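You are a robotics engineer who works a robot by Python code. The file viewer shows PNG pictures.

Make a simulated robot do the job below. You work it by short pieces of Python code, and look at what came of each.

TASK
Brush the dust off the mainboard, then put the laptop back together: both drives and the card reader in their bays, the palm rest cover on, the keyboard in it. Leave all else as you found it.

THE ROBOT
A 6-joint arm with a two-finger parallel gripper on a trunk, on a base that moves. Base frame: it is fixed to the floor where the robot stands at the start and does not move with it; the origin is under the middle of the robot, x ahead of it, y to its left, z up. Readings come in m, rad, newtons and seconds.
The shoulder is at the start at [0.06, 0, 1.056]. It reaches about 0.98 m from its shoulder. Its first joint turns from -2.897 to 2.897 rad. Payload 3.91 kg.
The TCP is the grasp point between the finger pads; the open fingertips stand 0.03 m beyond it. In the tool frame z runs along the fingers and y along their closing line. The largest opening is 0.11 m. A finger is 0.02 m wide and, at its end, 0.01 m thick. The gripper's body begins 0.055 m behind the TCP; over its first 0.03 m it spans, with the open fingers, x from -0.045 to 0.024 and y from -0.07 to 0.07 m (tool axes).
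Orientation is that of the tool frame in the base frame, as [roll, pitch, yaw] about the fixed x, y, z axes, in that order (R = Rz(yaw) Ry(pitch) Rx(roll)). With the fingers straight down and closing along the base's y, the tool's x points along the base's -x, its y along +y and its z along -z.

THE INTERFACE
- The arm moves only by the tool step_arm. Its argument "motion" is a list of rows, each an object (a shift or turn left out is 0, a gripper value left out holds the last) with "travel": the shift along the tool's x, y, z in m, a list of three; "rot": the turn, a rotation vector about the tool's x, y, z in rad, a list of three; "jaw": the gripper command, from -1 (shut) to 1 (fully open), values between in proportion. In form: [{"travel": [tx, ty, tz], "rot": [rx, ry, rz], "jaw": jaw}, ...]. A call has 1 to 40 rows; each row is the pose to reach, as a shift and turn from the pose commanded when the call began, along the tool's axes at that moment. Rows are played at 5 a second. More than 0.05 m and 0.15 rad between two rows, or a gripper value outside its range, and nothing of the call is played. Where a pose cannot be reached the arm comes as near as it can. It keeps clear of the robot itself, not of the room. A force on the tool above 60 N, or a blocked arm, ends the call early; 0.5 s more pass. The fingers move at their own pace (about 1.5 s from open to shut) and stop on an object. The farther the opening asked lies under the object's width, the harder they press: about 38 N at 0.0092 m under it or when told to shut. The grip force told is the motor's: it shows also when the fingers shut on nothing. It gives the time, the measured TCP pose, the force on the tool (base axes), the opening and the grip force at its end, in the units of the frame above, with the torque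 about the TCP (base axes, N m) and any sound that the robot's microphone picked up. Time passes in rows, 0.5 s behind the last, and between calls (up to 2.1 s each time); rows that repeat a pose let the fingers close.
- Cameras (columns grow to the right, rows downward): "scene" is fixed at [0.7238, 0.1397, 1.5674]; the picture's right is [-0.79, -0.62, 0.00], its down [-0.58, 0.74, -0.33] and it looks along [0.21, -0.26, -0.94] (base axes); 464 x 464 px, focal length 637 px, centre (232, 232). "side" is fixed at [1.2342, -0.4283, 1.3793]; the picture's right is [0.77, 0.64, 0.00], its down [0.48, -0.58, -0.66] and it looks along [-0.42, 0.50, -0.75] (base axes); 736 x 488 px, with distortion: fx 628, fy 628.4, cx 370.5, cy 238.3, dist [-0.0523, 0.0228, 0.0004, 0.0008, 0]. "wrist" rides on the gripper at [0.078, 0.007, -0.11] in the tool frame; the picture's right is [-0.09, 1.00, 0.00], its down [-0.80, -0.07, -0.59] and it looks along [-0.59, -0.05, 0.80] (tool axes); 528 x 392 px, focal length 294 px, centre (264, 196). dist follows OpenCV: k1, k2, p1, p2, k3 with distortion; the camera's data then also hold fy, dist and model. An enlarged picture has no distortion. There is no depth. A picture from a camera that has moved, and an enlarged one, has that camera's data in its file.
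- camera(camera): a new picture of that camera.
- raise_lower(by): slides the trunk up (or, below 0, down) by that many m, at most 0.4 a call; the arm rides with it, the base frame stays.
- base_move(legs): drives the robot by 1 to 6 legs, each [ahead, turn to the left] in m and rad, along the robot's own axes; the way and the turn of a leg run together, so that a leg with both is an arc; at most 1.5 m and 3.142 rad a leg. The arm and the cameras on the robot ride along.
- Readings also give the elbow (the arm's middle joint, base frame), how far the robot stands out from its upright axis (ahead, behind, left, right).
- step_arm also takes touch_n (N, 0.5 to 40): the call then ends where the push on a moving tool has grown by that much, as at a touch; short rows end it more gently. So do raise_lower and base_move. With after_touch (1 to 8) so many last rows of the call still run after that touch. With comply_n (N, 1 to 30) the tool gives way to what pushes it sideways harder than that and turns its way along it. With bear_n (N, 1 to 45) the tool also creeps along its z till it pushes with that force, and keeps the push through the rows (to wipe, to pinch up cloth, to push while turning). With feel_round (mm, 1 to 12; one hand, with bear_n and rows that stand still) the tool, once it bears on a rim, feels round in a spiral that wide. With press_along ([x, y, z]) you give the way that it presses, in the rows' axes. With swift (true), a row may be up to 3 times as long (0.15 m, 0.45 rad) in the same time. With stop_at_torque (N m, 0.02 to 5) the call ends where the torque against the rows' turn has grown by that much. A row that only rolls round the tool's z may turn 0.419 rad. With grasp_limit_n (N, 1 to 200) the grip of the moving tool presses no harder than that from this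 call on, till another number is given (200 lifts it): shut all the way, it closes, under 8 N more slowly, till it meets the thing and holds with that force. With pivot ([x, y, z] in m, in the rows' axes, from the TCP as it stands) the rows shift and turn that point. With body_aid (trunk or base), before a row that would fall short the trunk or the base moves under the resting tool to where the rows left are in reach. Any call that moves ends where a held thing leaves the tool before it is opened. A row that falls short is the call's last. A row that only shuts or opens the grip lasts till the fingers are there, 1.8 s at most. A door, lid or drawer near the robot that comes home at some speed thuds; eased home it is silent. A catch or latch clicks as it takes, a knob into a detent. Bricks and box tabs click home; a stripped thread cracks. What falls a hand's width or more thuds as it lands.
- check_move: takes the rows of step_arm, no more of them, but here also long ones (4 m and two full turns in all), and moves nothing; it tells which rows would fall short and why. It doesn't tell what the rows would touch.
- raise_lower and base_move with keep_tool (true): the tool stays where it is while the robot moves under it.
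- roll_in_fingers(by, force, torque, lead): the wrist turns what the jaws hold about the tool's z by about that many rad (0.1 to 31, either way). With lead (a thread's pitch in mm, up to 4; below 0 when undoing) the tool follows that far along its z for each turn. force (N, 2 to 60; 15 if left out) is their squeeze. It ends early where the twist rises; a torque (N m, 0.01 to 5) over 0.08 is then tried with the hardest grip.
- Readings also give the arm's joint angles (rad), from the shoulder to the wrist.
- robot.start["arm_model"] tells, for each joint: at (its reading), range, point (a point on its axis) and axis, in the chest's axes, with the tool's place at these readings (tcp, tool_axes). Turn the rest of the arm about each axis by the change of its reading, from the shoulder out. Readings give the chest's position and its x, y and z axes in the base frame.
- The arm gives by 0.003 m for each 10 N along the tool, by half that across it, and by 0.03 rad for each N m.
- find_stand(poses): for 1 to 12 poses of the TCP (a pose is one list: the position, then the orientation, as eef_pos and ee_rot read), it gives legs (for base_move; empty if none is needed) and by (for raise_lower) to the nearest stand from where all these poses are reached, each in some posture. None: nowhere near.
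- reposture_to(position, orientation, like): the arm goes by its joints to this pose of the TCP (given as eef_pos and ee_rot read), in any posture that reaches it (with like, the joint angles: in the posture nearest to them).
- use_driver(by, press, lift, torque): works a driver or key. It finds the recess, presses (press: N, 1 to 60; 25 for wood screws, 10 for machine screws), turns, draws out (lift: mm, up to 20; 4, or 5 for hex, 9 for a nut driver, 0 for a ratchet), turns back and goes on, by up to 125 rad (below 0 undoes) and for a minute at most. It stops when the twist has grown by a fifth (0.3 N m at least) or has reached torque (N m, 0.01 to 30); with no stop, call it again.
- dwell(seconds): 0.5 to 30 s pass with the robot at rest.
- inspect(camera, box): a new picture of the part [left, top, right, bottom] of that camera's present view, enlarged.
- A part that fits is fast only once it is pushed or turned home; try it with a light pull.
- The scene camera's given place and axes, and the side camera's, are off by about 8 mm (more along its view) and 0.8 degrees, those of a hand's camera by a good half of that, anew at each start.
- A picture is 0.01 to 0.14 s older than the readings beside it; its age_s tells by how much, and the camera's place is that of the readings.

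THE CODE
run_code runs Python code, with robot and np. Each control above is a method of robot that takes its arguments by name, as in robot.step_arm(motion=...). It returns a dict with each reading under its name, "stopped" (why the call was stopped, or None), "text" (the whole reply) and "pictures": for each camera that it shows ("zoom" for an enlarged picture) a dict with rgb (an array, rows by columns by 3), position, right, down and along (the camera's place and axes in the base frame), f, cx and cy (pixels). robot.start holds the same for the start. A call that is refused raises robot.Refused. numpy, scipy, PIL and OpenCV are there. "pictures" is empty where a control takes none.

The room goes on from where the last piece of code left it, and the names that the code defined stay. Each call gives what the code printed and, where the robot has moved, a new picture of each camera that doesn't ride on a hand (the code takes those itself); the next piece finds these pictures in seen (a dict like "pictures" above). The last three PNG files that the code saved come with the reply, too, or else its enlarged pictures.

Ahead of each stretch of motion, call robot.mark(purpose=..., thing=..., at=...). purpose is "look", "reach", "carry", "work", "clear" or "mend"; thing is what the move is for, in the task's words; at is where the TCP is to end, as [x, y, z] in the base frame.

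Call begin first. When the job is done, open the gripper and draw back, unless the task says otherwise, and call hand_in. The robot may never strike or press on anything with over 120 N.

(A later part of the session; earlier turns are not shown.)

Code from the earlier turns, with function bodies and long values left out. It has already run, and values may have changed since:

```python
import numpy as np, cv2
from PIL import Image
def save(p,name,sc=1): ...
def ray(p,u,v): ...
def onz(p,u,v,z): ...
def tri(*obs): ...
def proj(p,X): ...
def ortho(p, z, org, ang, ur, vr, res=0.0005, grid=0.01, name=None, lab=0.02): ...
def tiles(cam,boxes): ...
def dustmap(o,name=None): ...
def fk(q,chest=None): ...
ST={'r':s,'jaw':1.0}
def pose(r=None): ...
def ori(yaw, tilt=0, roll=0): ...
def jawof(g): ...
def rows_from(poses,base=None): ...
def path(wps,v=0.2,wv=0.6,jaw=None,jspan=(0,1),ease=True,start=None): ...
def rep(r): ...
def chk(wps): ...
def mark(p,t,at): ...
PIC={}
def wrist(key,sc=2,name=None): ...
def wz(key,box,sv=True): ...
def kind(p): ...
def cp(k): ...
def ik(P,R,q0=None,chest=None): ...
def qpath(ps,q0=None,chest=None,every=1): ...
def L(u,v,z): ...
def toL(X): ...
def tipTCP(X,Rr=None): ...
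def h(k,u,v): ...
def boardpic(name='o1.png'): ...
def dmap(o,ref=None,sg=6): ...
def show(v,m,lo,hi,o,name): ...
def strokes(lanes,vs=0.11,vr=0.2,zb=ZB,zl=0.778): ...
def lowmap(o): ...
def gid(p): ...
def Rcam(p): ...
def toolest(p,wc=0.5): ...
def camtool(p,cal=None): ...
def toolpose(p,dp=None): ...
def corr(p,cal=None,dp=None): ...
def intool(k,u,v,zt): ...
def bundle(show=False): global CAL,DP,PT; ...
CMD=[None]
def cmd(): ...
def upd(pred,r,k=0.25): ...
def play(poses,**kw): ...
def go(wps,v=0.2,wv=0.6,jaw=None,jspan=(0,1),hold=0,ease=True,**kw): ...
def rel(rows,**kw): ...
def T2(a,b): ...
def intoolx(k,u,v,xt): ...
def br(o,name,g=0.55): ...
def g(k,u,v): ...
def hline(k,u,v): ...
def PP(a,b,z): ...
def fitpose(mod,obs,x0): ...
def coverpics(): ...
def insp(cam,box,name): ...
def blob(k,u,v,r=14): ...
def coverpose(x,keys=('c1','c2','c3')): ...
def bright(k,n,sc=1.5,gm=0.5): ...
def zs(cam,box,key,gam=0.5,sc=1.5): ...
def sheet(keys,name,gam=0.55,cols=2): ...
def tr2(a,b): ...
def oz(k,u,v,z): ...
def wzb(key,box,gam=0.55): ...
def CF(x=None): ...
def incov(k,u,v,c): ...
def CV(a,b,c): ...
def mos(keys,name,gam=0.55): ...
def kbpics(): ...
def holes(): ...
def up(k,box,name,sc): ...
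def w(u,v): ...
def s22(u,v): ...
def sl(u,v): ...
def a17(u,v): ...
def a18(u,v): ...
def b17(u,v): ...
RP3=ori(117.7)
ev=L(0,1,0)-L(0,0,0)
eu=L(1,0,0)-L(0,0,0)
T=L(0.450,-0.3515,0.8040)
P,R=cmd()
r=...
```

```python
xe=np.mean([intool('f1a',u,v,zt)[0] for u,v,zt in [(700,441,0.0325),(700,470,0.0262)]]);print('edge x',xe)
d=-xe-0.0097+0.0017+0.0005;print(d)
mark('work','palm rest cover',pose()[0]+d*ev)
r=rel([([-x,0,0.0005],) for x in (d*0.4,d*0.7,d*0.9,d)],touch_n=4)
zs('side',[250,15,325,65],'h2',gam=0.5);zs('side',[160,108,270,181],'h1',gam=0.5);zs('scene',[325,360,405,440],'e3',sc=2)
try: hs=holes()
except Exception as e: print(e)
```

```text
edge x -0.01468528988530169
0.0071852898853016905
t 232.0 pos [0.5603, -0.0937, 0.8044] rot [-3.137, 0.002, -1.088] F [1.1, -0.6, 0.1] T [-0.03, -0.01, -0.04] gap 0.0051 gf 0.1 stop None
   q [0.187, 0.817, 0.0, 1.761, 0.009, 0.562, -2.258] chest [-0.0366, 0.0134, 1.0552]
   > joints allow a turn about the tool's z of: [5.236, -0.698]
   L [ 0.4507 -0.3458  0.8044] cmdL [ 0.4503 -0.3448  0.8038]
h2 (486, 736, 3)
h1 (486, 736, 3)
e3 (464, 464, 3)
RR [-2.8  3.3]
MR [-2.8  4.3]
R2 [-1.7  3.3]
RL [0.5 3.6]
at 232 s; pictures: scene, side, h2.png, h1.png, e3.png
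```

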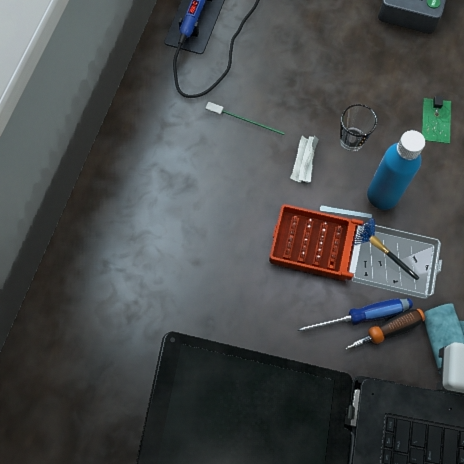

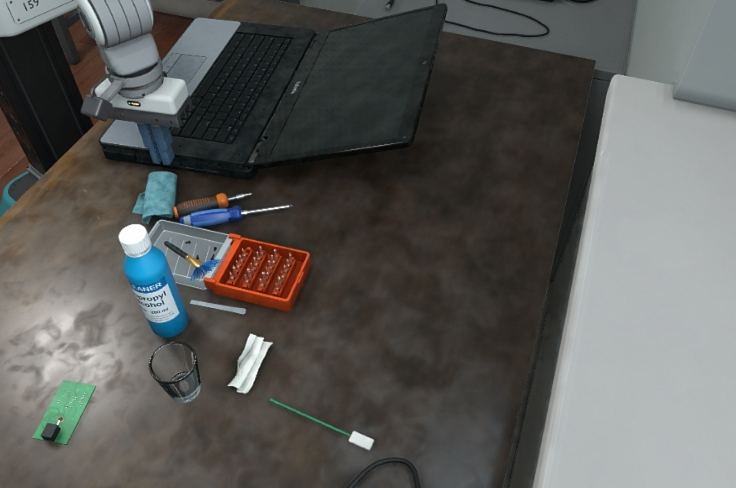

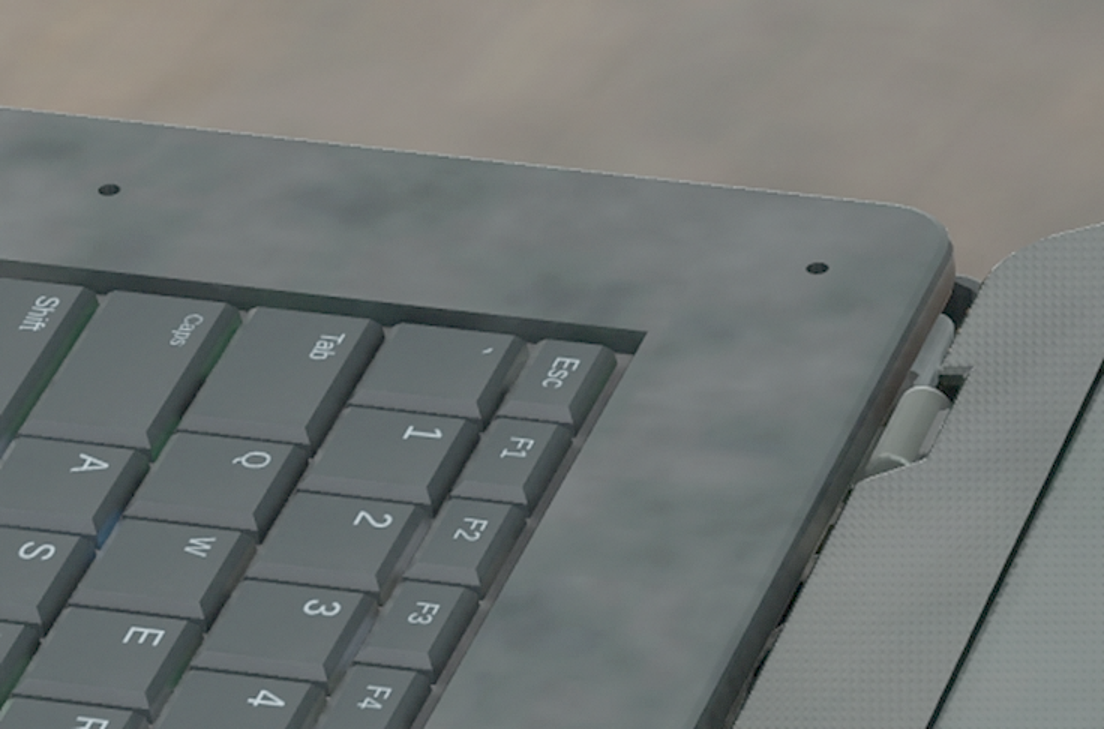

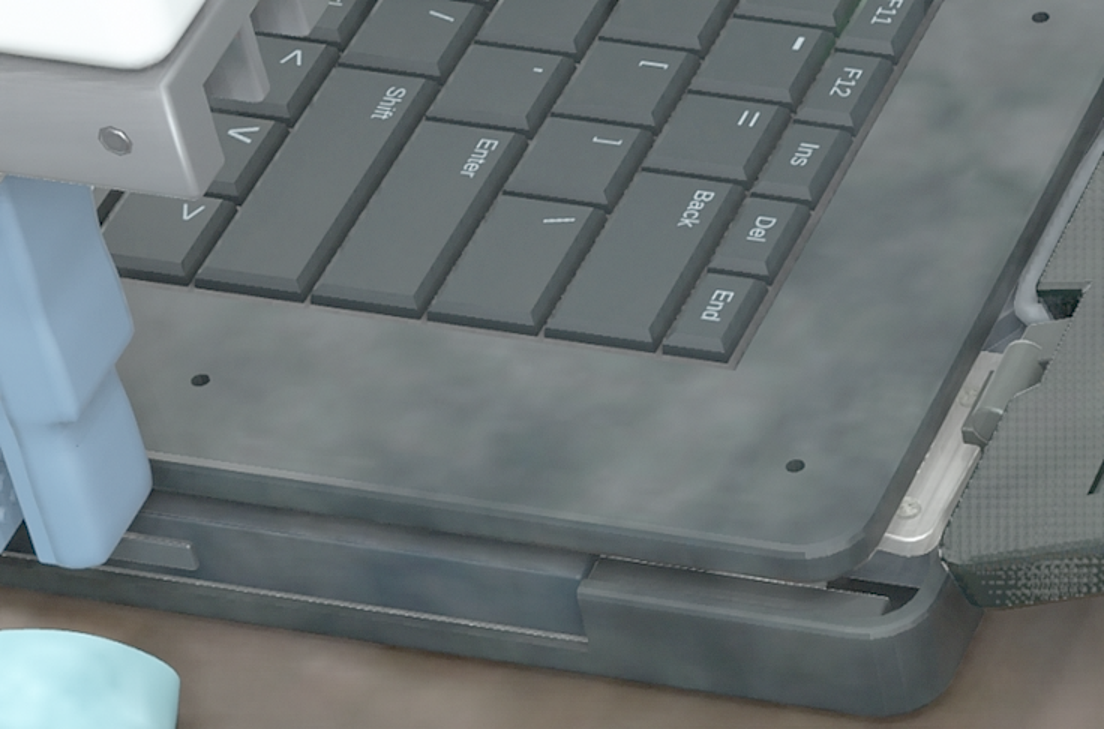

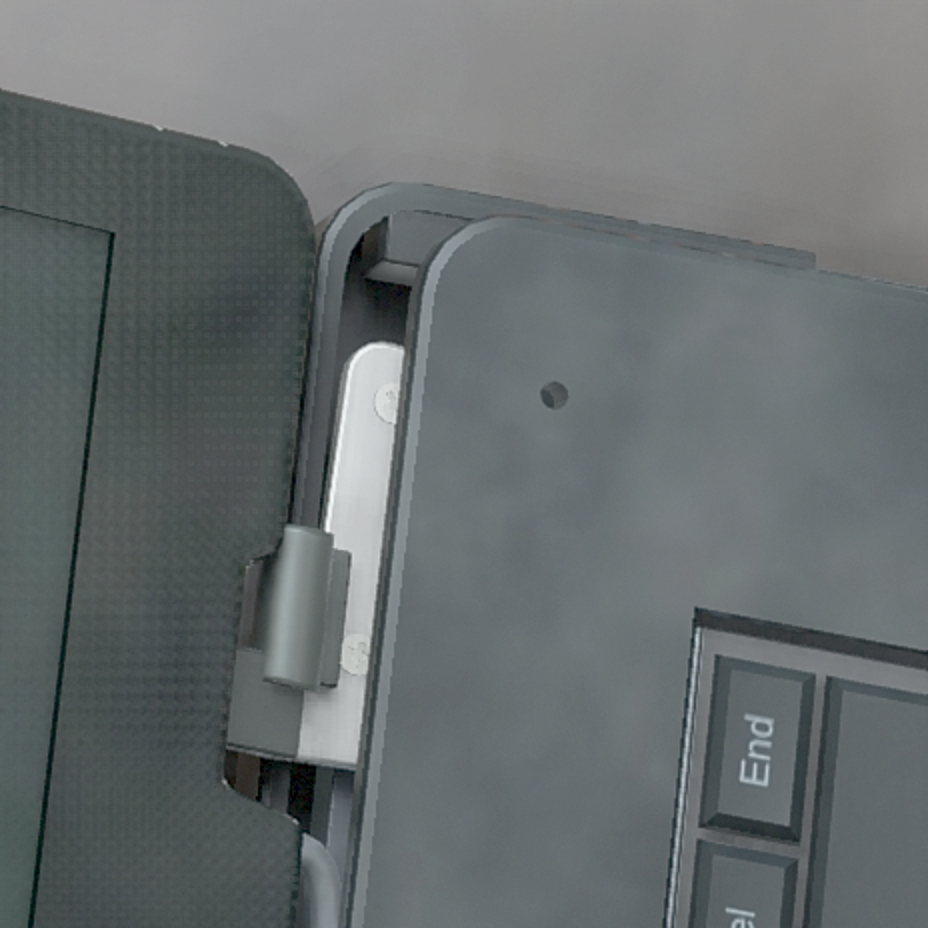

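```python
T=L(0.3175,-0.265,0.8035)
mark('mend','palm rest cover',L(0.3253,-0.265,0.8035))
P,R=cmd()
r=go([(P-0.005*ev+[0,0,0.004],R),(L(0.43,-0.348,0.822),RP3),(L(0.33,-0.275,0.822),RP3),(L(0.3175,-0.265,0.812),RP3),(T,RP3)],v=0.11)
P,R=pose();d=0.3228-toL(P)[0];print('gap',d)
r=rel([([0,-y,0],) for y in (d*0.6,d,d+0.001,d+0.002,d+0.003,d+0.003)],touch_n=2.5)
print(toL(np.array(r['wrist_force'])))
zs('side',[250,15,325,65],'h2',gam=0.5);zs('side',[160,108,270,181],'h1',gam=0.5);zs('scene',[325,360,405,440],'e3',sc=2)
hs=holes()
```

```text
t 234.4 pos [0.406, -0.0861, 0.8031] rot [-3.137, 0.003, -1.088] F [-0.4, -0.3, 0.0] T [-0.01, 0.0, 0.01] gap 0.0052 gf 0.2 stop None
   q [0.243, 0.628, 0.0, 2.26, 0.019, 0.253, -2.327] chest [-0.0367, 0.0135, 1.0552]
   > joints allow a turn about the tool's z of: [5.236, -0.698]
   L [ 0.3181 -0.2666  0.8031] cmdL [ 0.3176 -0.2654  0.8034]
gap 0.0047447788551407966
t 235.8 pos [0.4118, -0.0816, 0.8033] rot [-3.137, 0.002, -1.088] F [-0.9, -1.8, 0.8] T [-0.04, 0.0, 0.05] gap 0.0048 gf 0.0 stop None
   q [0.23, 0.634, 0.0, 2.243, 0.014, 0.265, -2.309] chest [-0.0369, 0.0135, 1.0552]
   > joints allow a turn about the tool's z of: [5.236, -0.698]
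   L [ 0.3253 -0.2654  0.8033] cmdL [ 0.3254 -0.2654  0.8034]
[-1.6397 -1.1668  0.8   ]
h2 (486, 736, 3)
h1 (486, 736, 3)
e3 (464, 464, 3)
RR [-0.3  4.8]
MR [-0.2  5. ]
R2 [-0.1  4.8]
RL [0.3 4.9]
at 236 s; pictures: scene, side, h2.png, h1.png, e3.png
```

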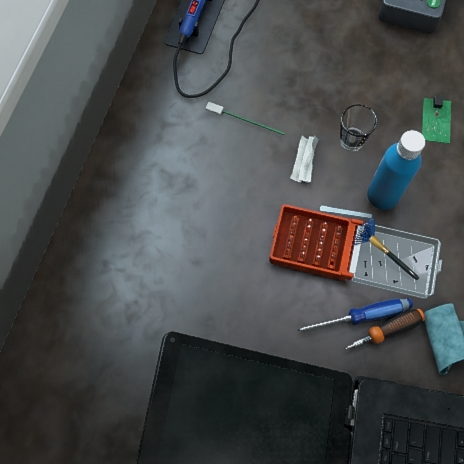

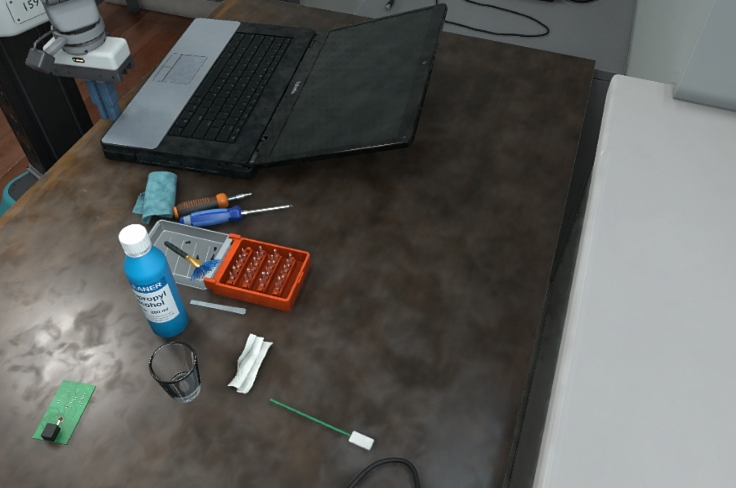

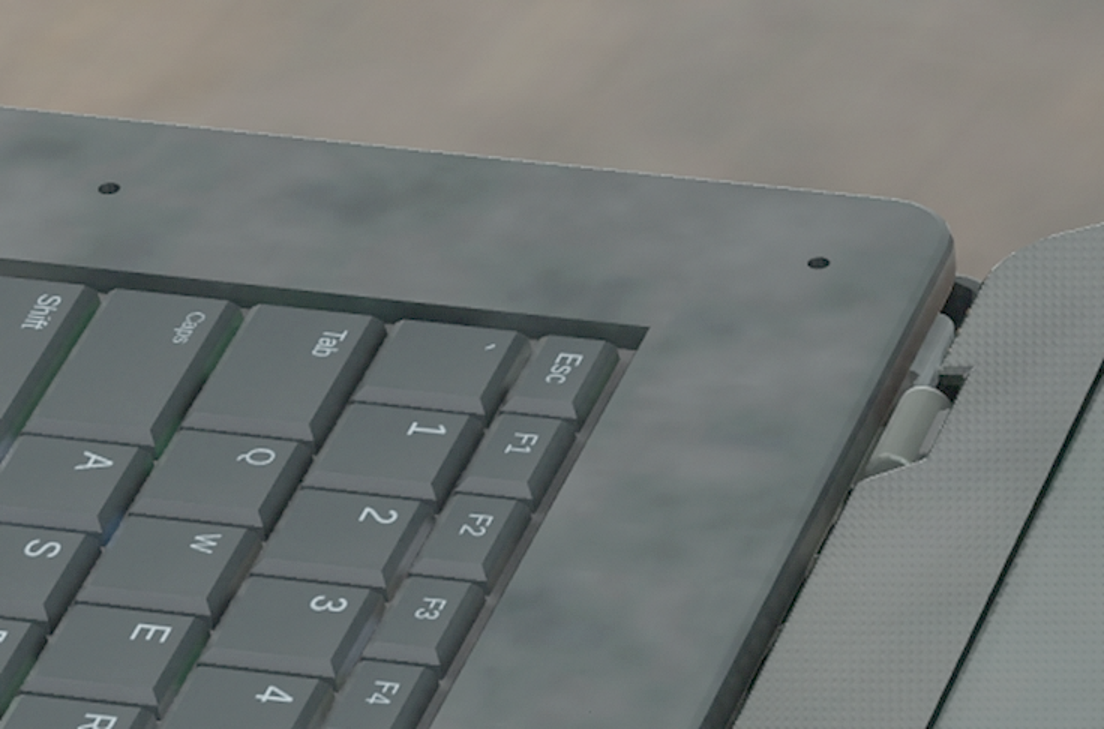

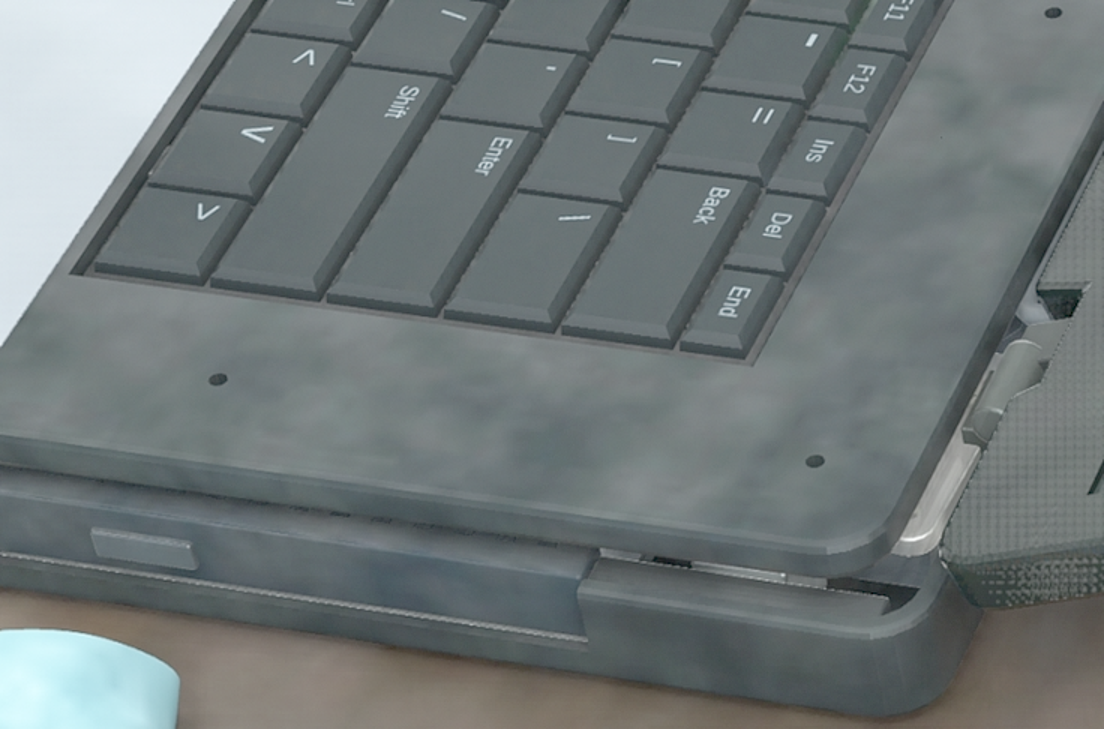

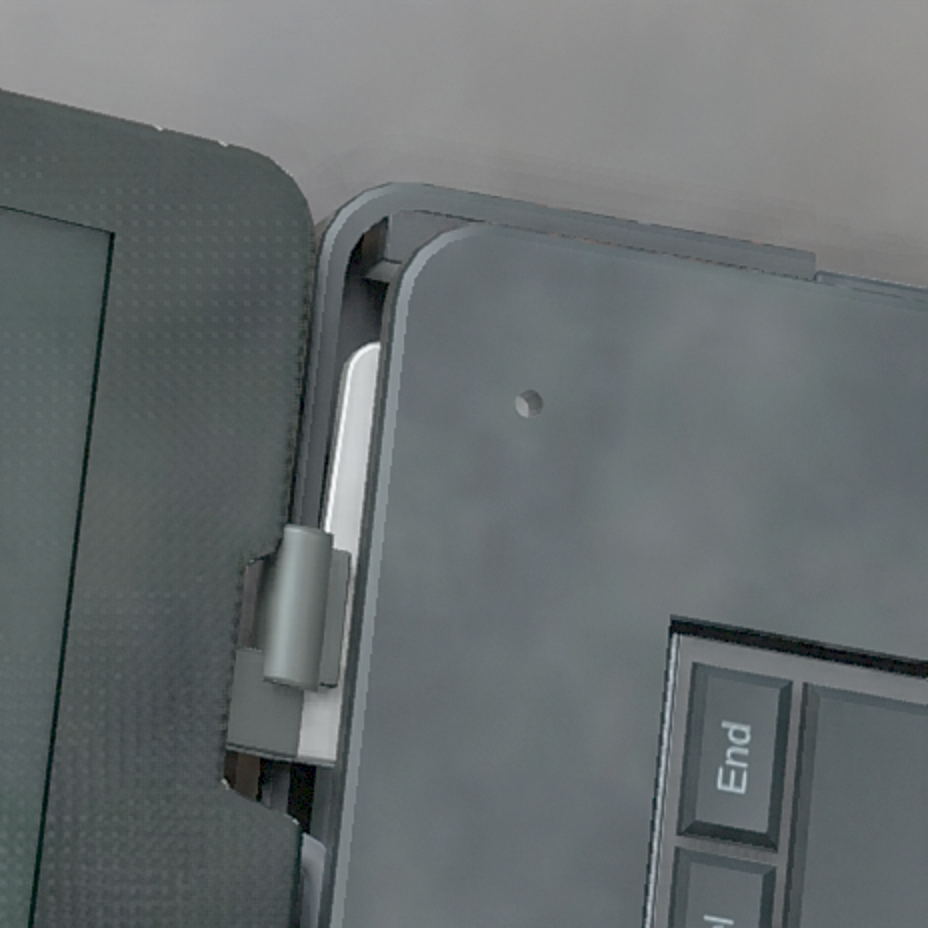

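```python
mark('mend','palm rest cover',L(0.3255,-0.268,0.8035))
r=rel([([0,-0.0015,0],),([0,-0.003,0],),([0.0015,-0.003,0],),([0.003,-0.003,0],),([0.004,-0.003,0],),([0.004,-0.003,0],)])
print(toL(np.array(r['wrist_force'])))
zs('side',[250,15,325,65],'h2',gam=0.5);zs('side',[160,108,270,181],'h1',gam=0.5);zs('scene',[325,360,405,440],'e3',sc=2)
hs=holes()
```

```text
t 237.1 pos [0.4124, -0.0823, 0.8027] rot [3.138, 0.004, -1.086] F [-7.3, -1.7, 1.0] T [-0.08, 0.16, 0.02] gap 0.004 gf 0.1 stop None
   q [0.232, 0.637, 0.0, 2.232, 0.007, 0.279, -2.304] chest [-0.0374, 0.0134, 1.0552]
   > joints allow a turn about the tool's z of: [5.236, -0.698]
   L [ 0.3255 -0.2663  0.8027] cmdL [ 0.3283 -0.2694  0.8034]
[-7.2436  1.9261  1.    ]
h2 (486, 736, 3)
h1 (486, 736, 3)
e3 (464, 464, 3)
RR [0.3 4.9]
MR [0.3 4.3]
R2 [-0.4  4.8]
RL [-1.9  4.8]
at 237 s; pictures: scene, side, h2.png, h1.png, e3.png
```

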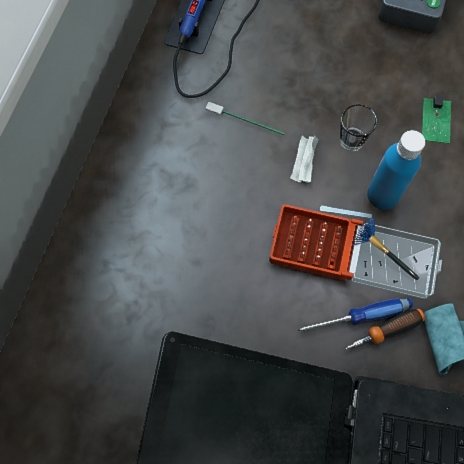

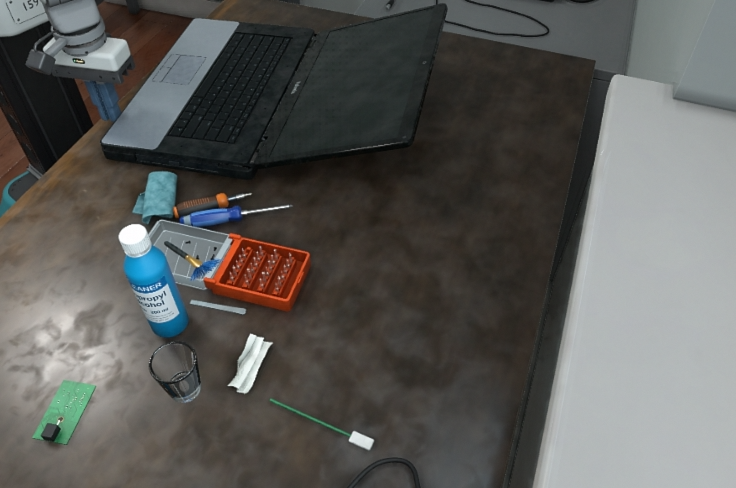

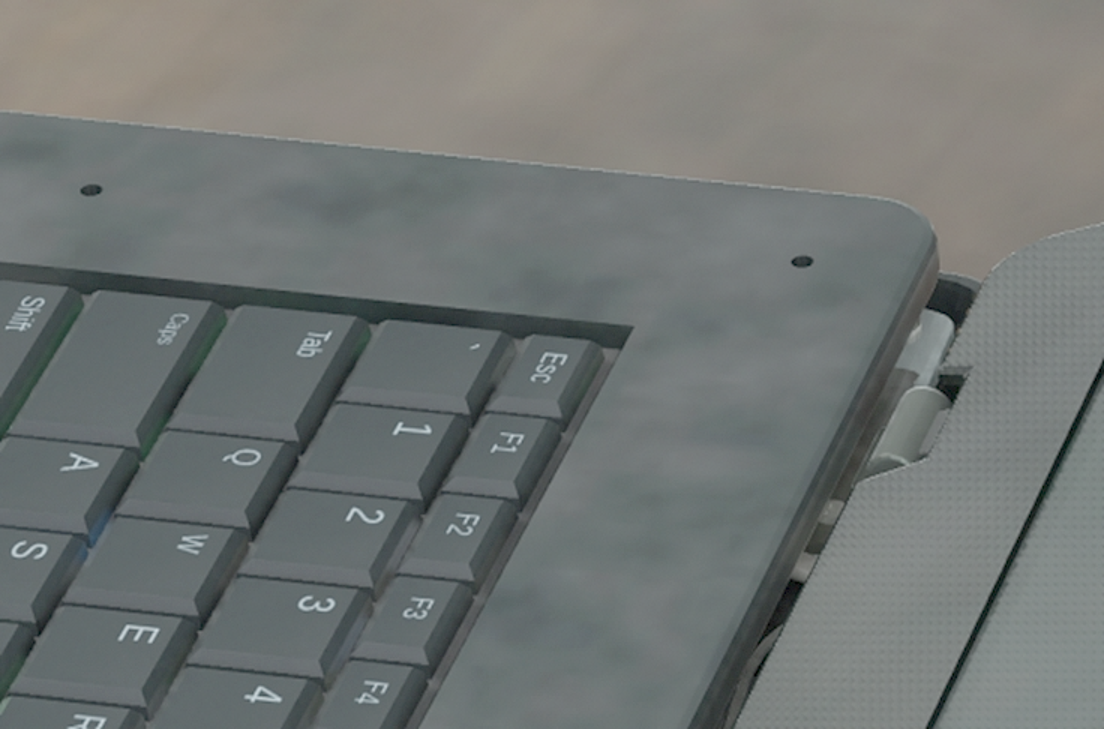

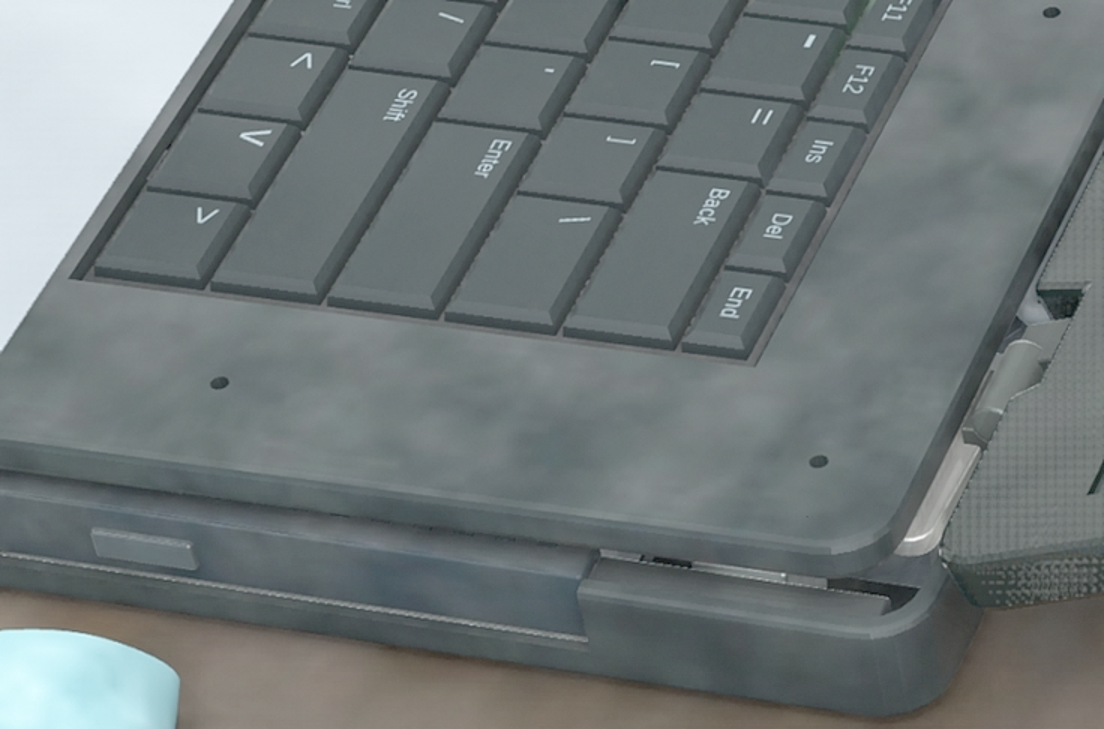

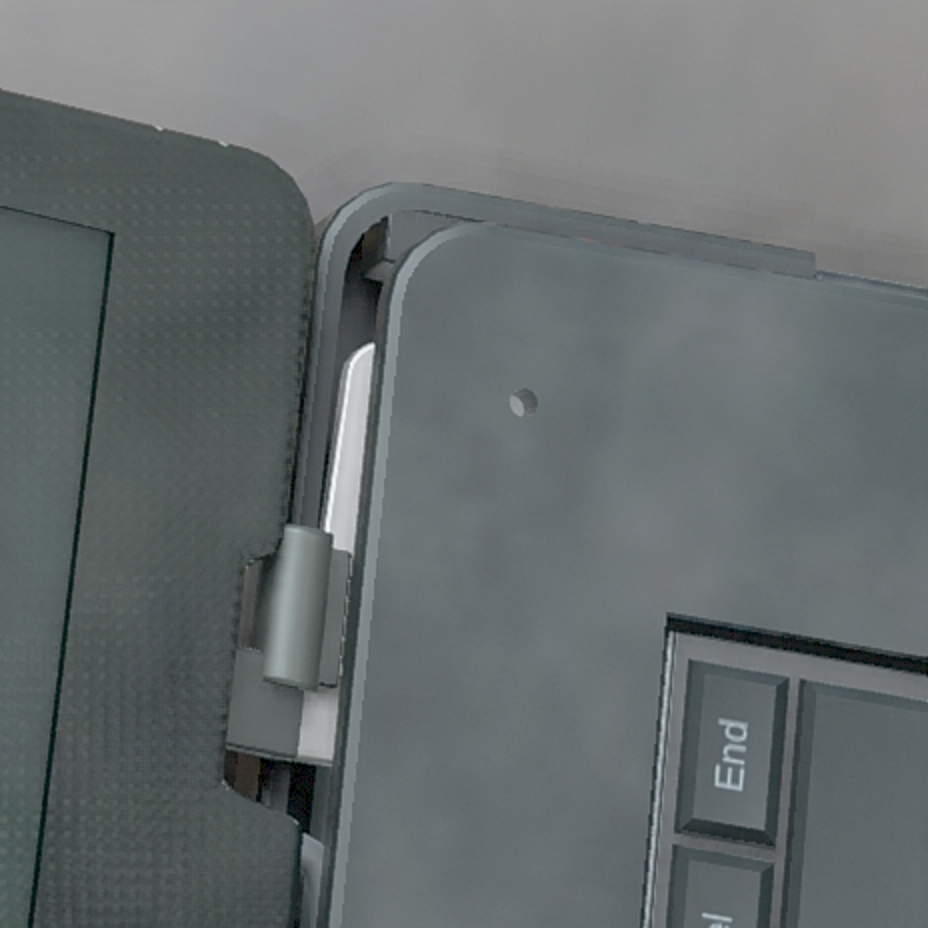

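```python
T=L(0.409,-0.181,0.7792+0.030)
mark('mend','palm rest cover',T)
P,R=cmd()
r=go([(L(0.321,-0.2665,0.8045),RP3),(L(0.323,-0.262,0.820),RP3),(L(0.395,-0.193,0.822),RP3),(T+[0,0,0.0025],RP3)],v=0.1)
rows=[{'travel':[0,0,0]}]*4+[{'travel':[x,y,0]} for x,y in [(0.001,-0.001),(0.002,-0.002),(0.003,-0.0025),(0.004,-0.0028),(0.0043,-0.003),(0.0043,-0.003)]]
r=robot.step_arm(motion=rows,bear_n=11);ST['r']=r;rep(r);print(toL(pose()[0]),toL(np.array(r['wrist_force'])))
zs('side',[250,15,325,65],'h2',gam=0.5);zs('side',[160,108,270,181],'h1',gam=0.5);zs('scene',[325,360,405,440],'e3',sc=2)
hs=holes()
```

```text
t 239.4 pos [0.4458, 0.033, 0.8116] rot [-3.14, 0.003, -1.089] F [0.0, -0.2, -0.3] T [0.05, 0.01, 0.0] gap 0.0053 gf 0.0 stop None
   q [-0.052, 0.635, 0.0, 2.178, 0.012, 0.326, -2.023] chest [-0.0367, 0.0135, 1.0552]
   > joints allow a turn about the tool's z of: [5.061, -0.873]
   L [ 0.4091 -0.1802  0.8116] cmdL [ 0.409  -0.1808  0.8117]
t 241.5 pos [0.4479, 0.031, 0.8101] rot [-3.138, 0.004, -1.086] F [-6.6, 3.8, 10.6] T [0.03, 0.04, 0.03] gap 0.0046 gf 0.1 stop None
   q [-0.049, 0.648, 0.0, 2.166, 0.021, 0.328, -2.035] chest [-0.0388, 0.014, 1.055]
   > joints allow a turn about the tool's z of: [5.061, -0.873]
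[ 0.41   -0.1829  0.8101] [-4.0435  6.4537 10.6   ]
h2 (486, 736, 3)
h1 (486, 736, 3)
e3 (464, 464, 3)
RR [0.2 2. ]
MR [0.2 2.1]
R2 [0.3 1.9]
RL [0.3 1.9]
at 242 s; pictures: scene, side, h2.png, h1.png, e3.png
```

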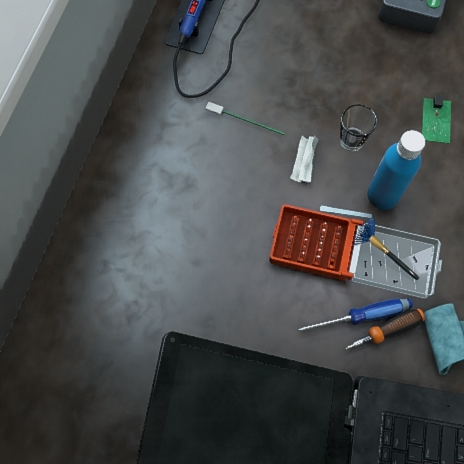

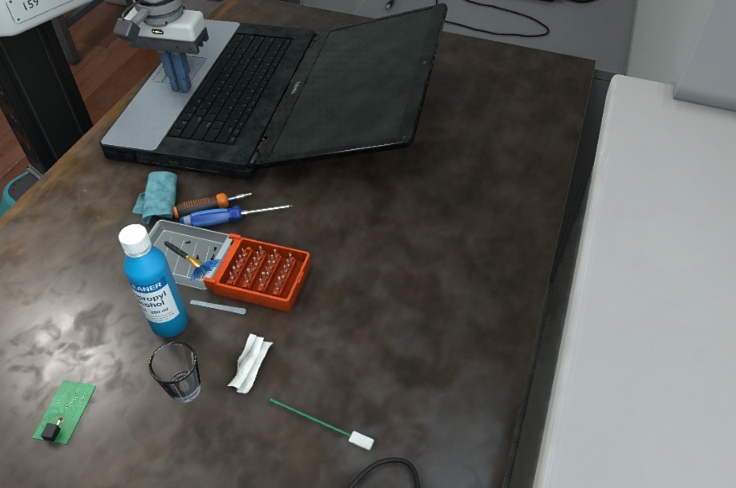

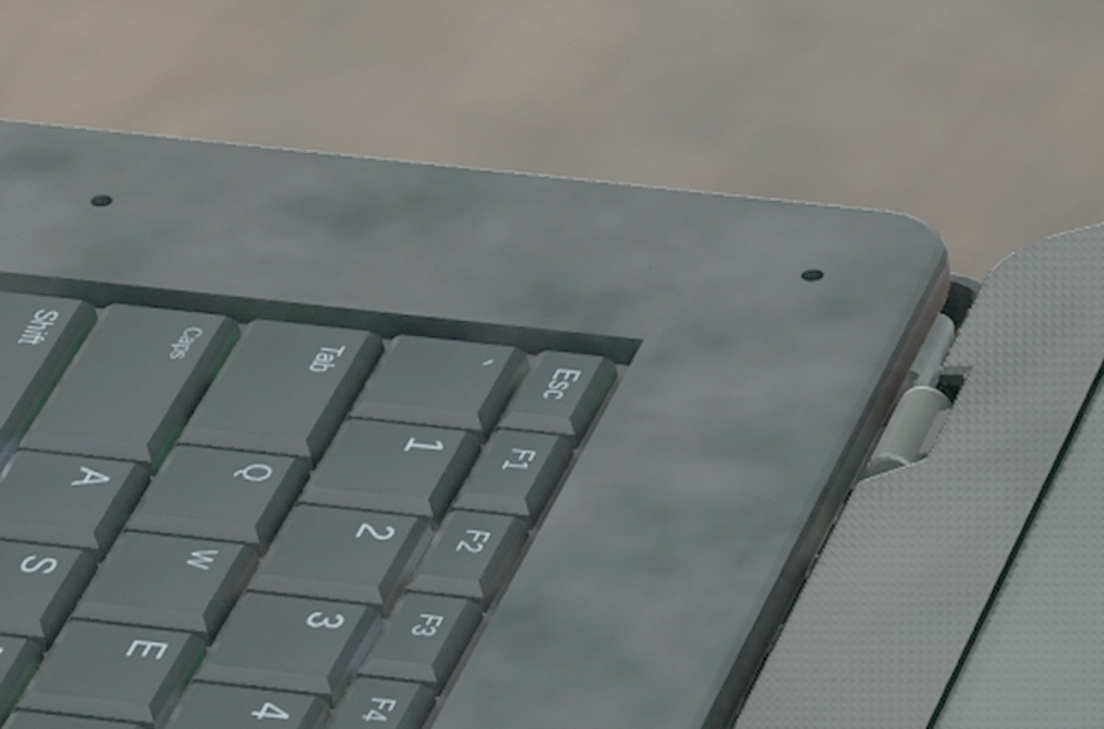

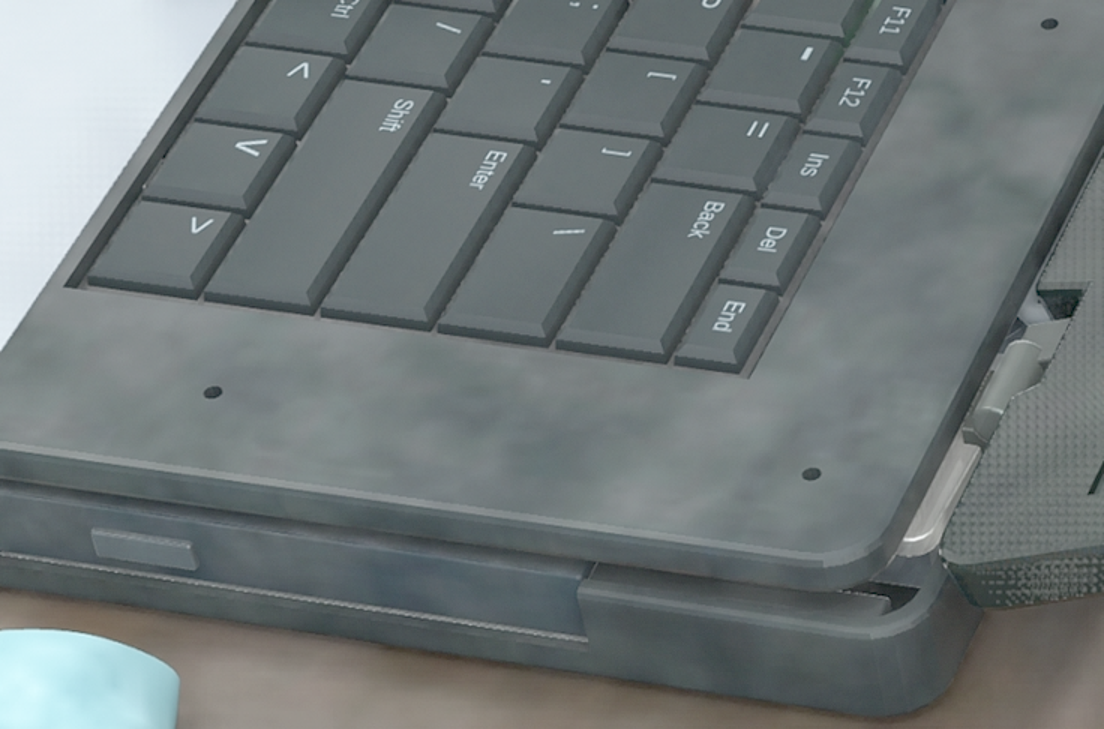

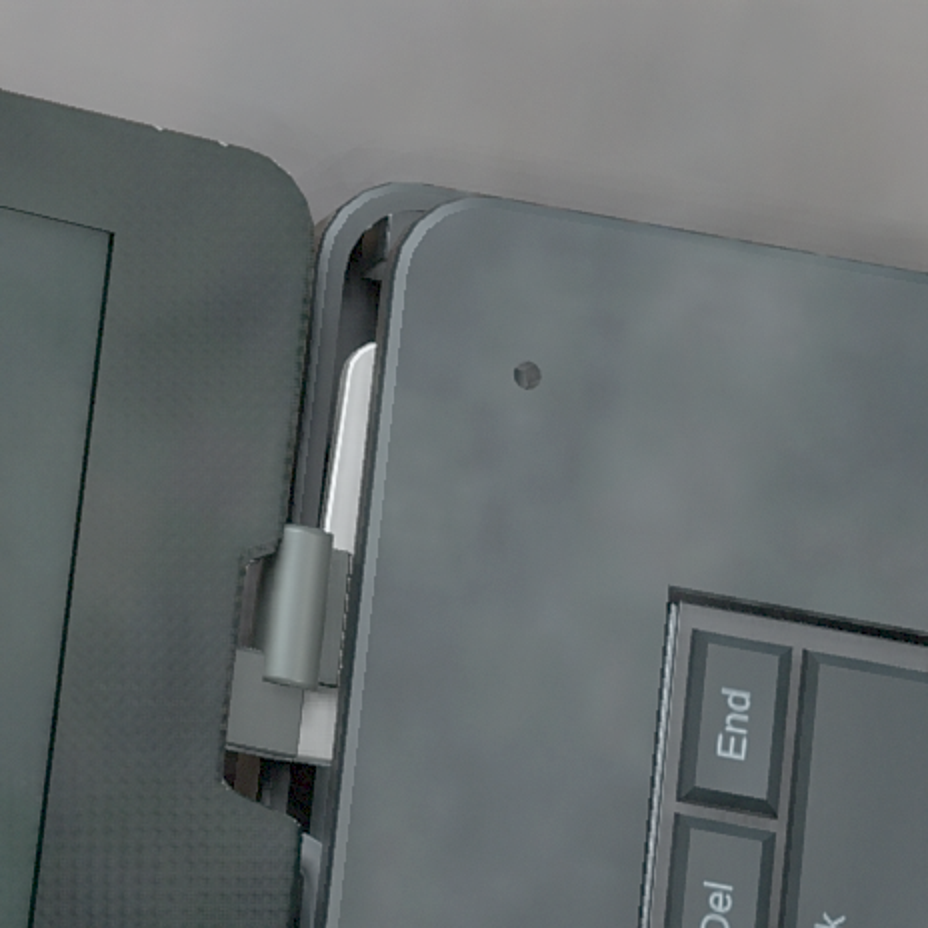

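```python
P,R=pose();P0=P+R@np.array([0.0021,-0.0015,0.003]);CMD[0]=(P0,R)
END=L(0.40,-0.22,0.99)
mark('clear','laptop',END)
first=[(P0+R@np.array(t),R,None) for t in [(-0.0013,0.0004,0),(-0.0024,0.0008,-0.001),(-0.0024,0.001,-0.004),(-0.0024,0.001,-0.012)]]
st=(first[-1][0],R)
rest=path([(st[0]+[0,0,0.04],R),(END,RP3)],v=0.2,jaw=1,jspan=(0.1,0.95),start=st)
r=play(first+rest);CMD[0]=pose()
zs('side',[250,15,325,65],'h2',gam=0.5);zs('side',[160,108,270,181],'h1',gam=0.5);hs=holes()
zs('side',[85,0,335,190],'fin1',gam=0.6);wrist('fin2');zs('scene',[335,355,464,464],'fin3',sc=2)
```

```text
t 244.0 pos [0.4573, -0.0068, 0.9887] rot [3.139, 0.0, -1.088] F [0.0, -0.7, 0.7] T [-0.01, -0.01, 0.01] gap 0.1095 gf 1.2 stop None
   q [0.033, 0.281, 0.0, 2.077, -0.003, 0.784, -2.096] chest [-0.0377, 0.0143, 1.0551]
   > joints allow a turn about the tool's z of: [5.061, -0.873]
   L [ 0.4006 -0.2207  0.9887] cmdL [ 0.4001 -0.2202  0.9897]
h2 (486, 736, 3)
h1 (486, 736, 3)
RR [0.1 2. ]
MR [0.2 2.1]
R2 [0.2 2. ]
RL [0.3 2. ]
fin1 (486, 736, 3)
fin3 (464, 464, 3)
at 244 s; pictures: scene, side, fin1.png, fin2.png, fin3.png
```

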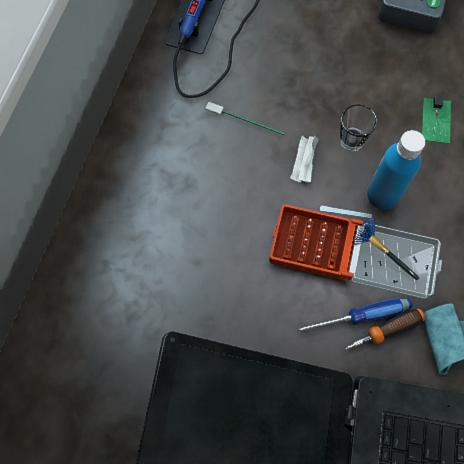

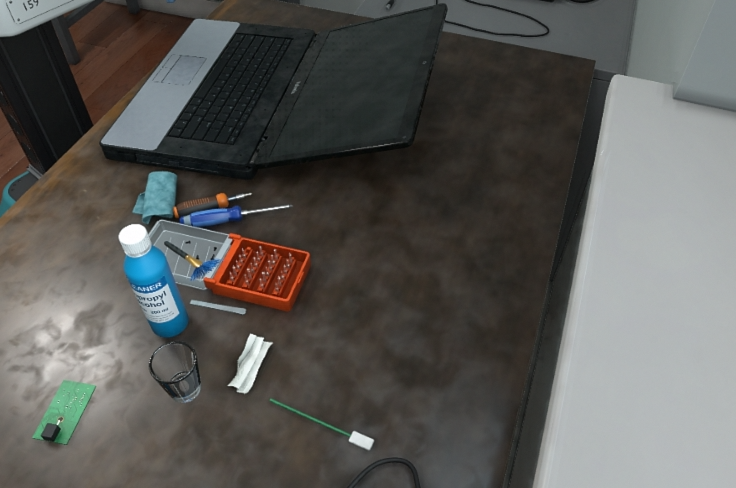

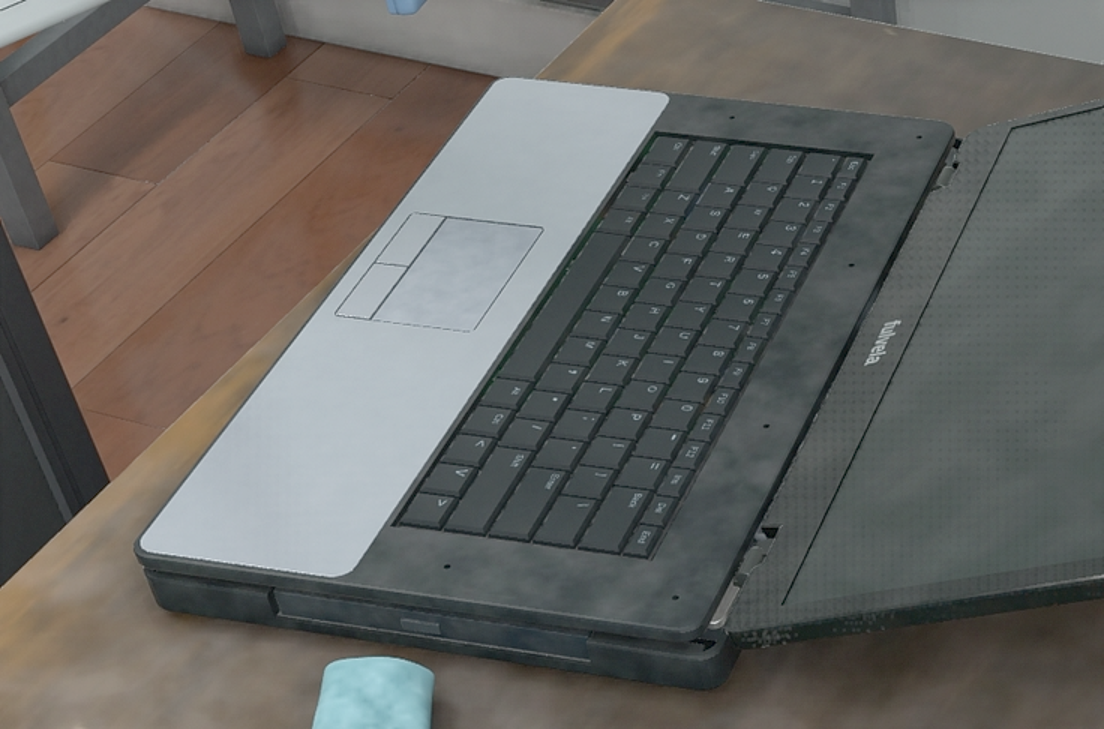

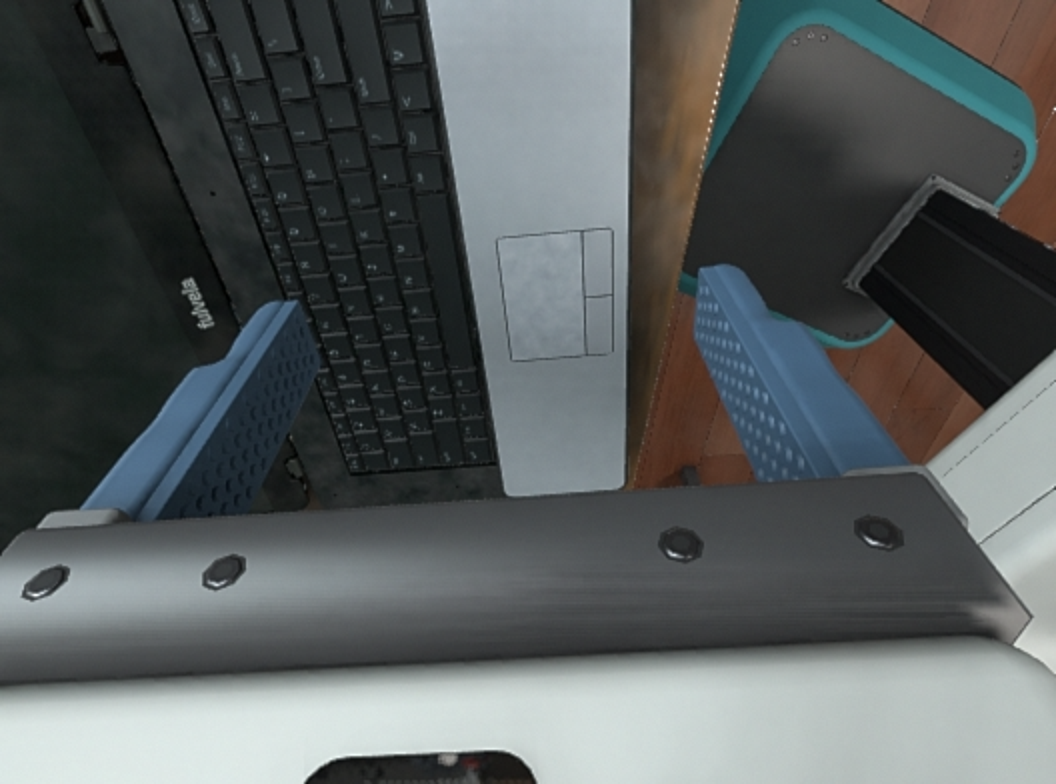

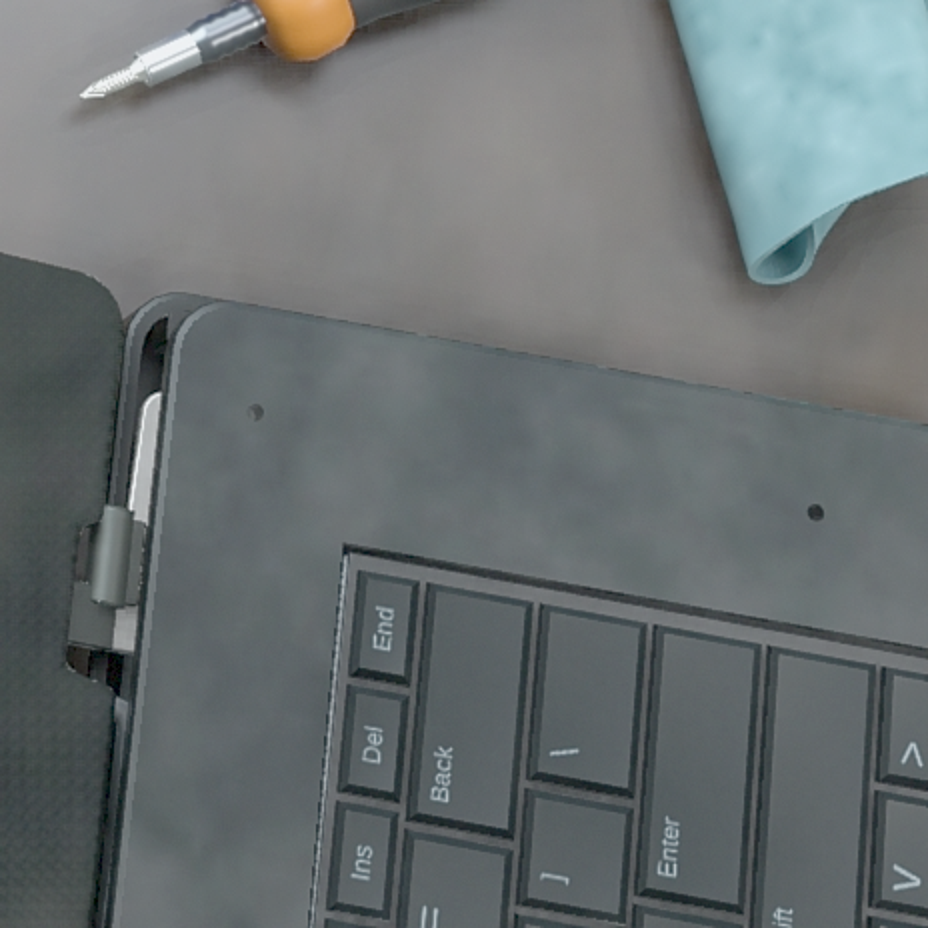

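```python
a=np.hstack([PIC['S0']['rgb'],seen['side']['rgb']]);b=np.hstack([PIC['C0']['rgb'],seen['scene']['rgb']])
Image.fromarray(a).save('o1.png');Image.fromarray(b).resize((1392,696),Image.BICUBIC).save('o2.png')
```

```text
at 244 s; pictures: o1.png, o2.png
```

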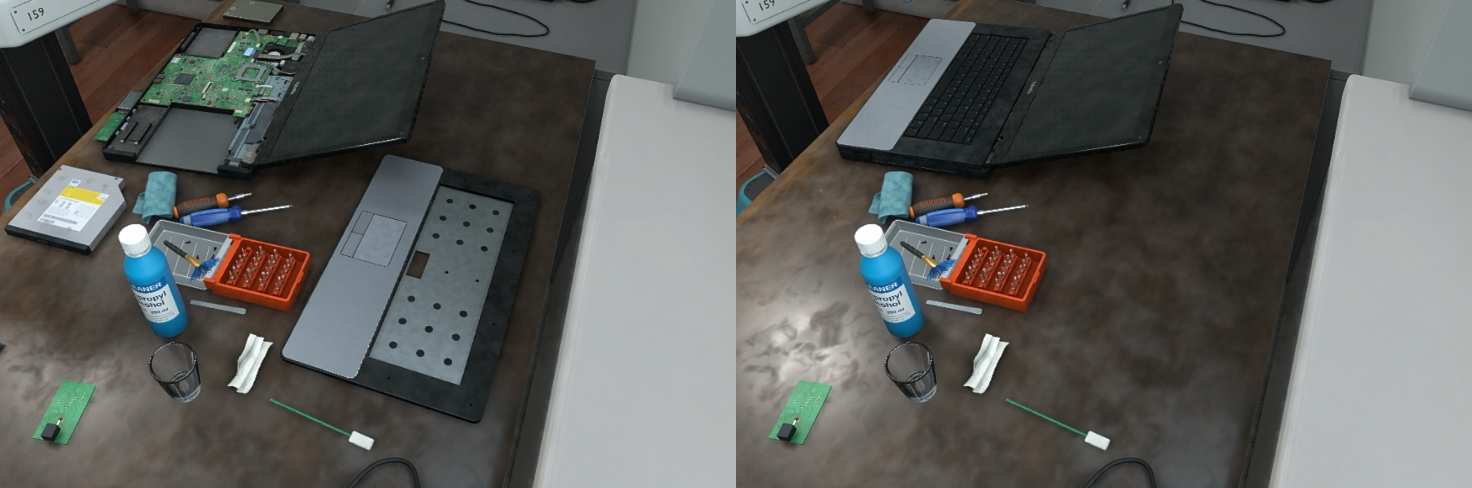

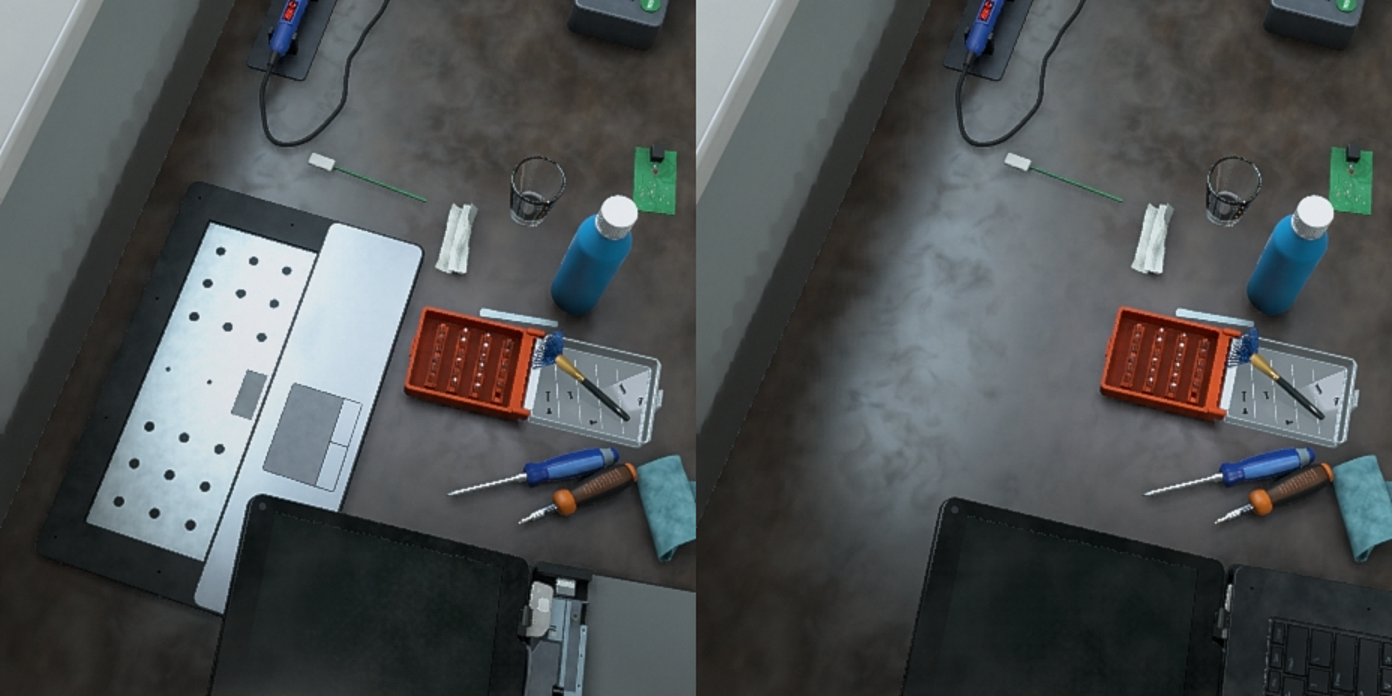

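Request:
hand_in()

```text
Handed in.
```

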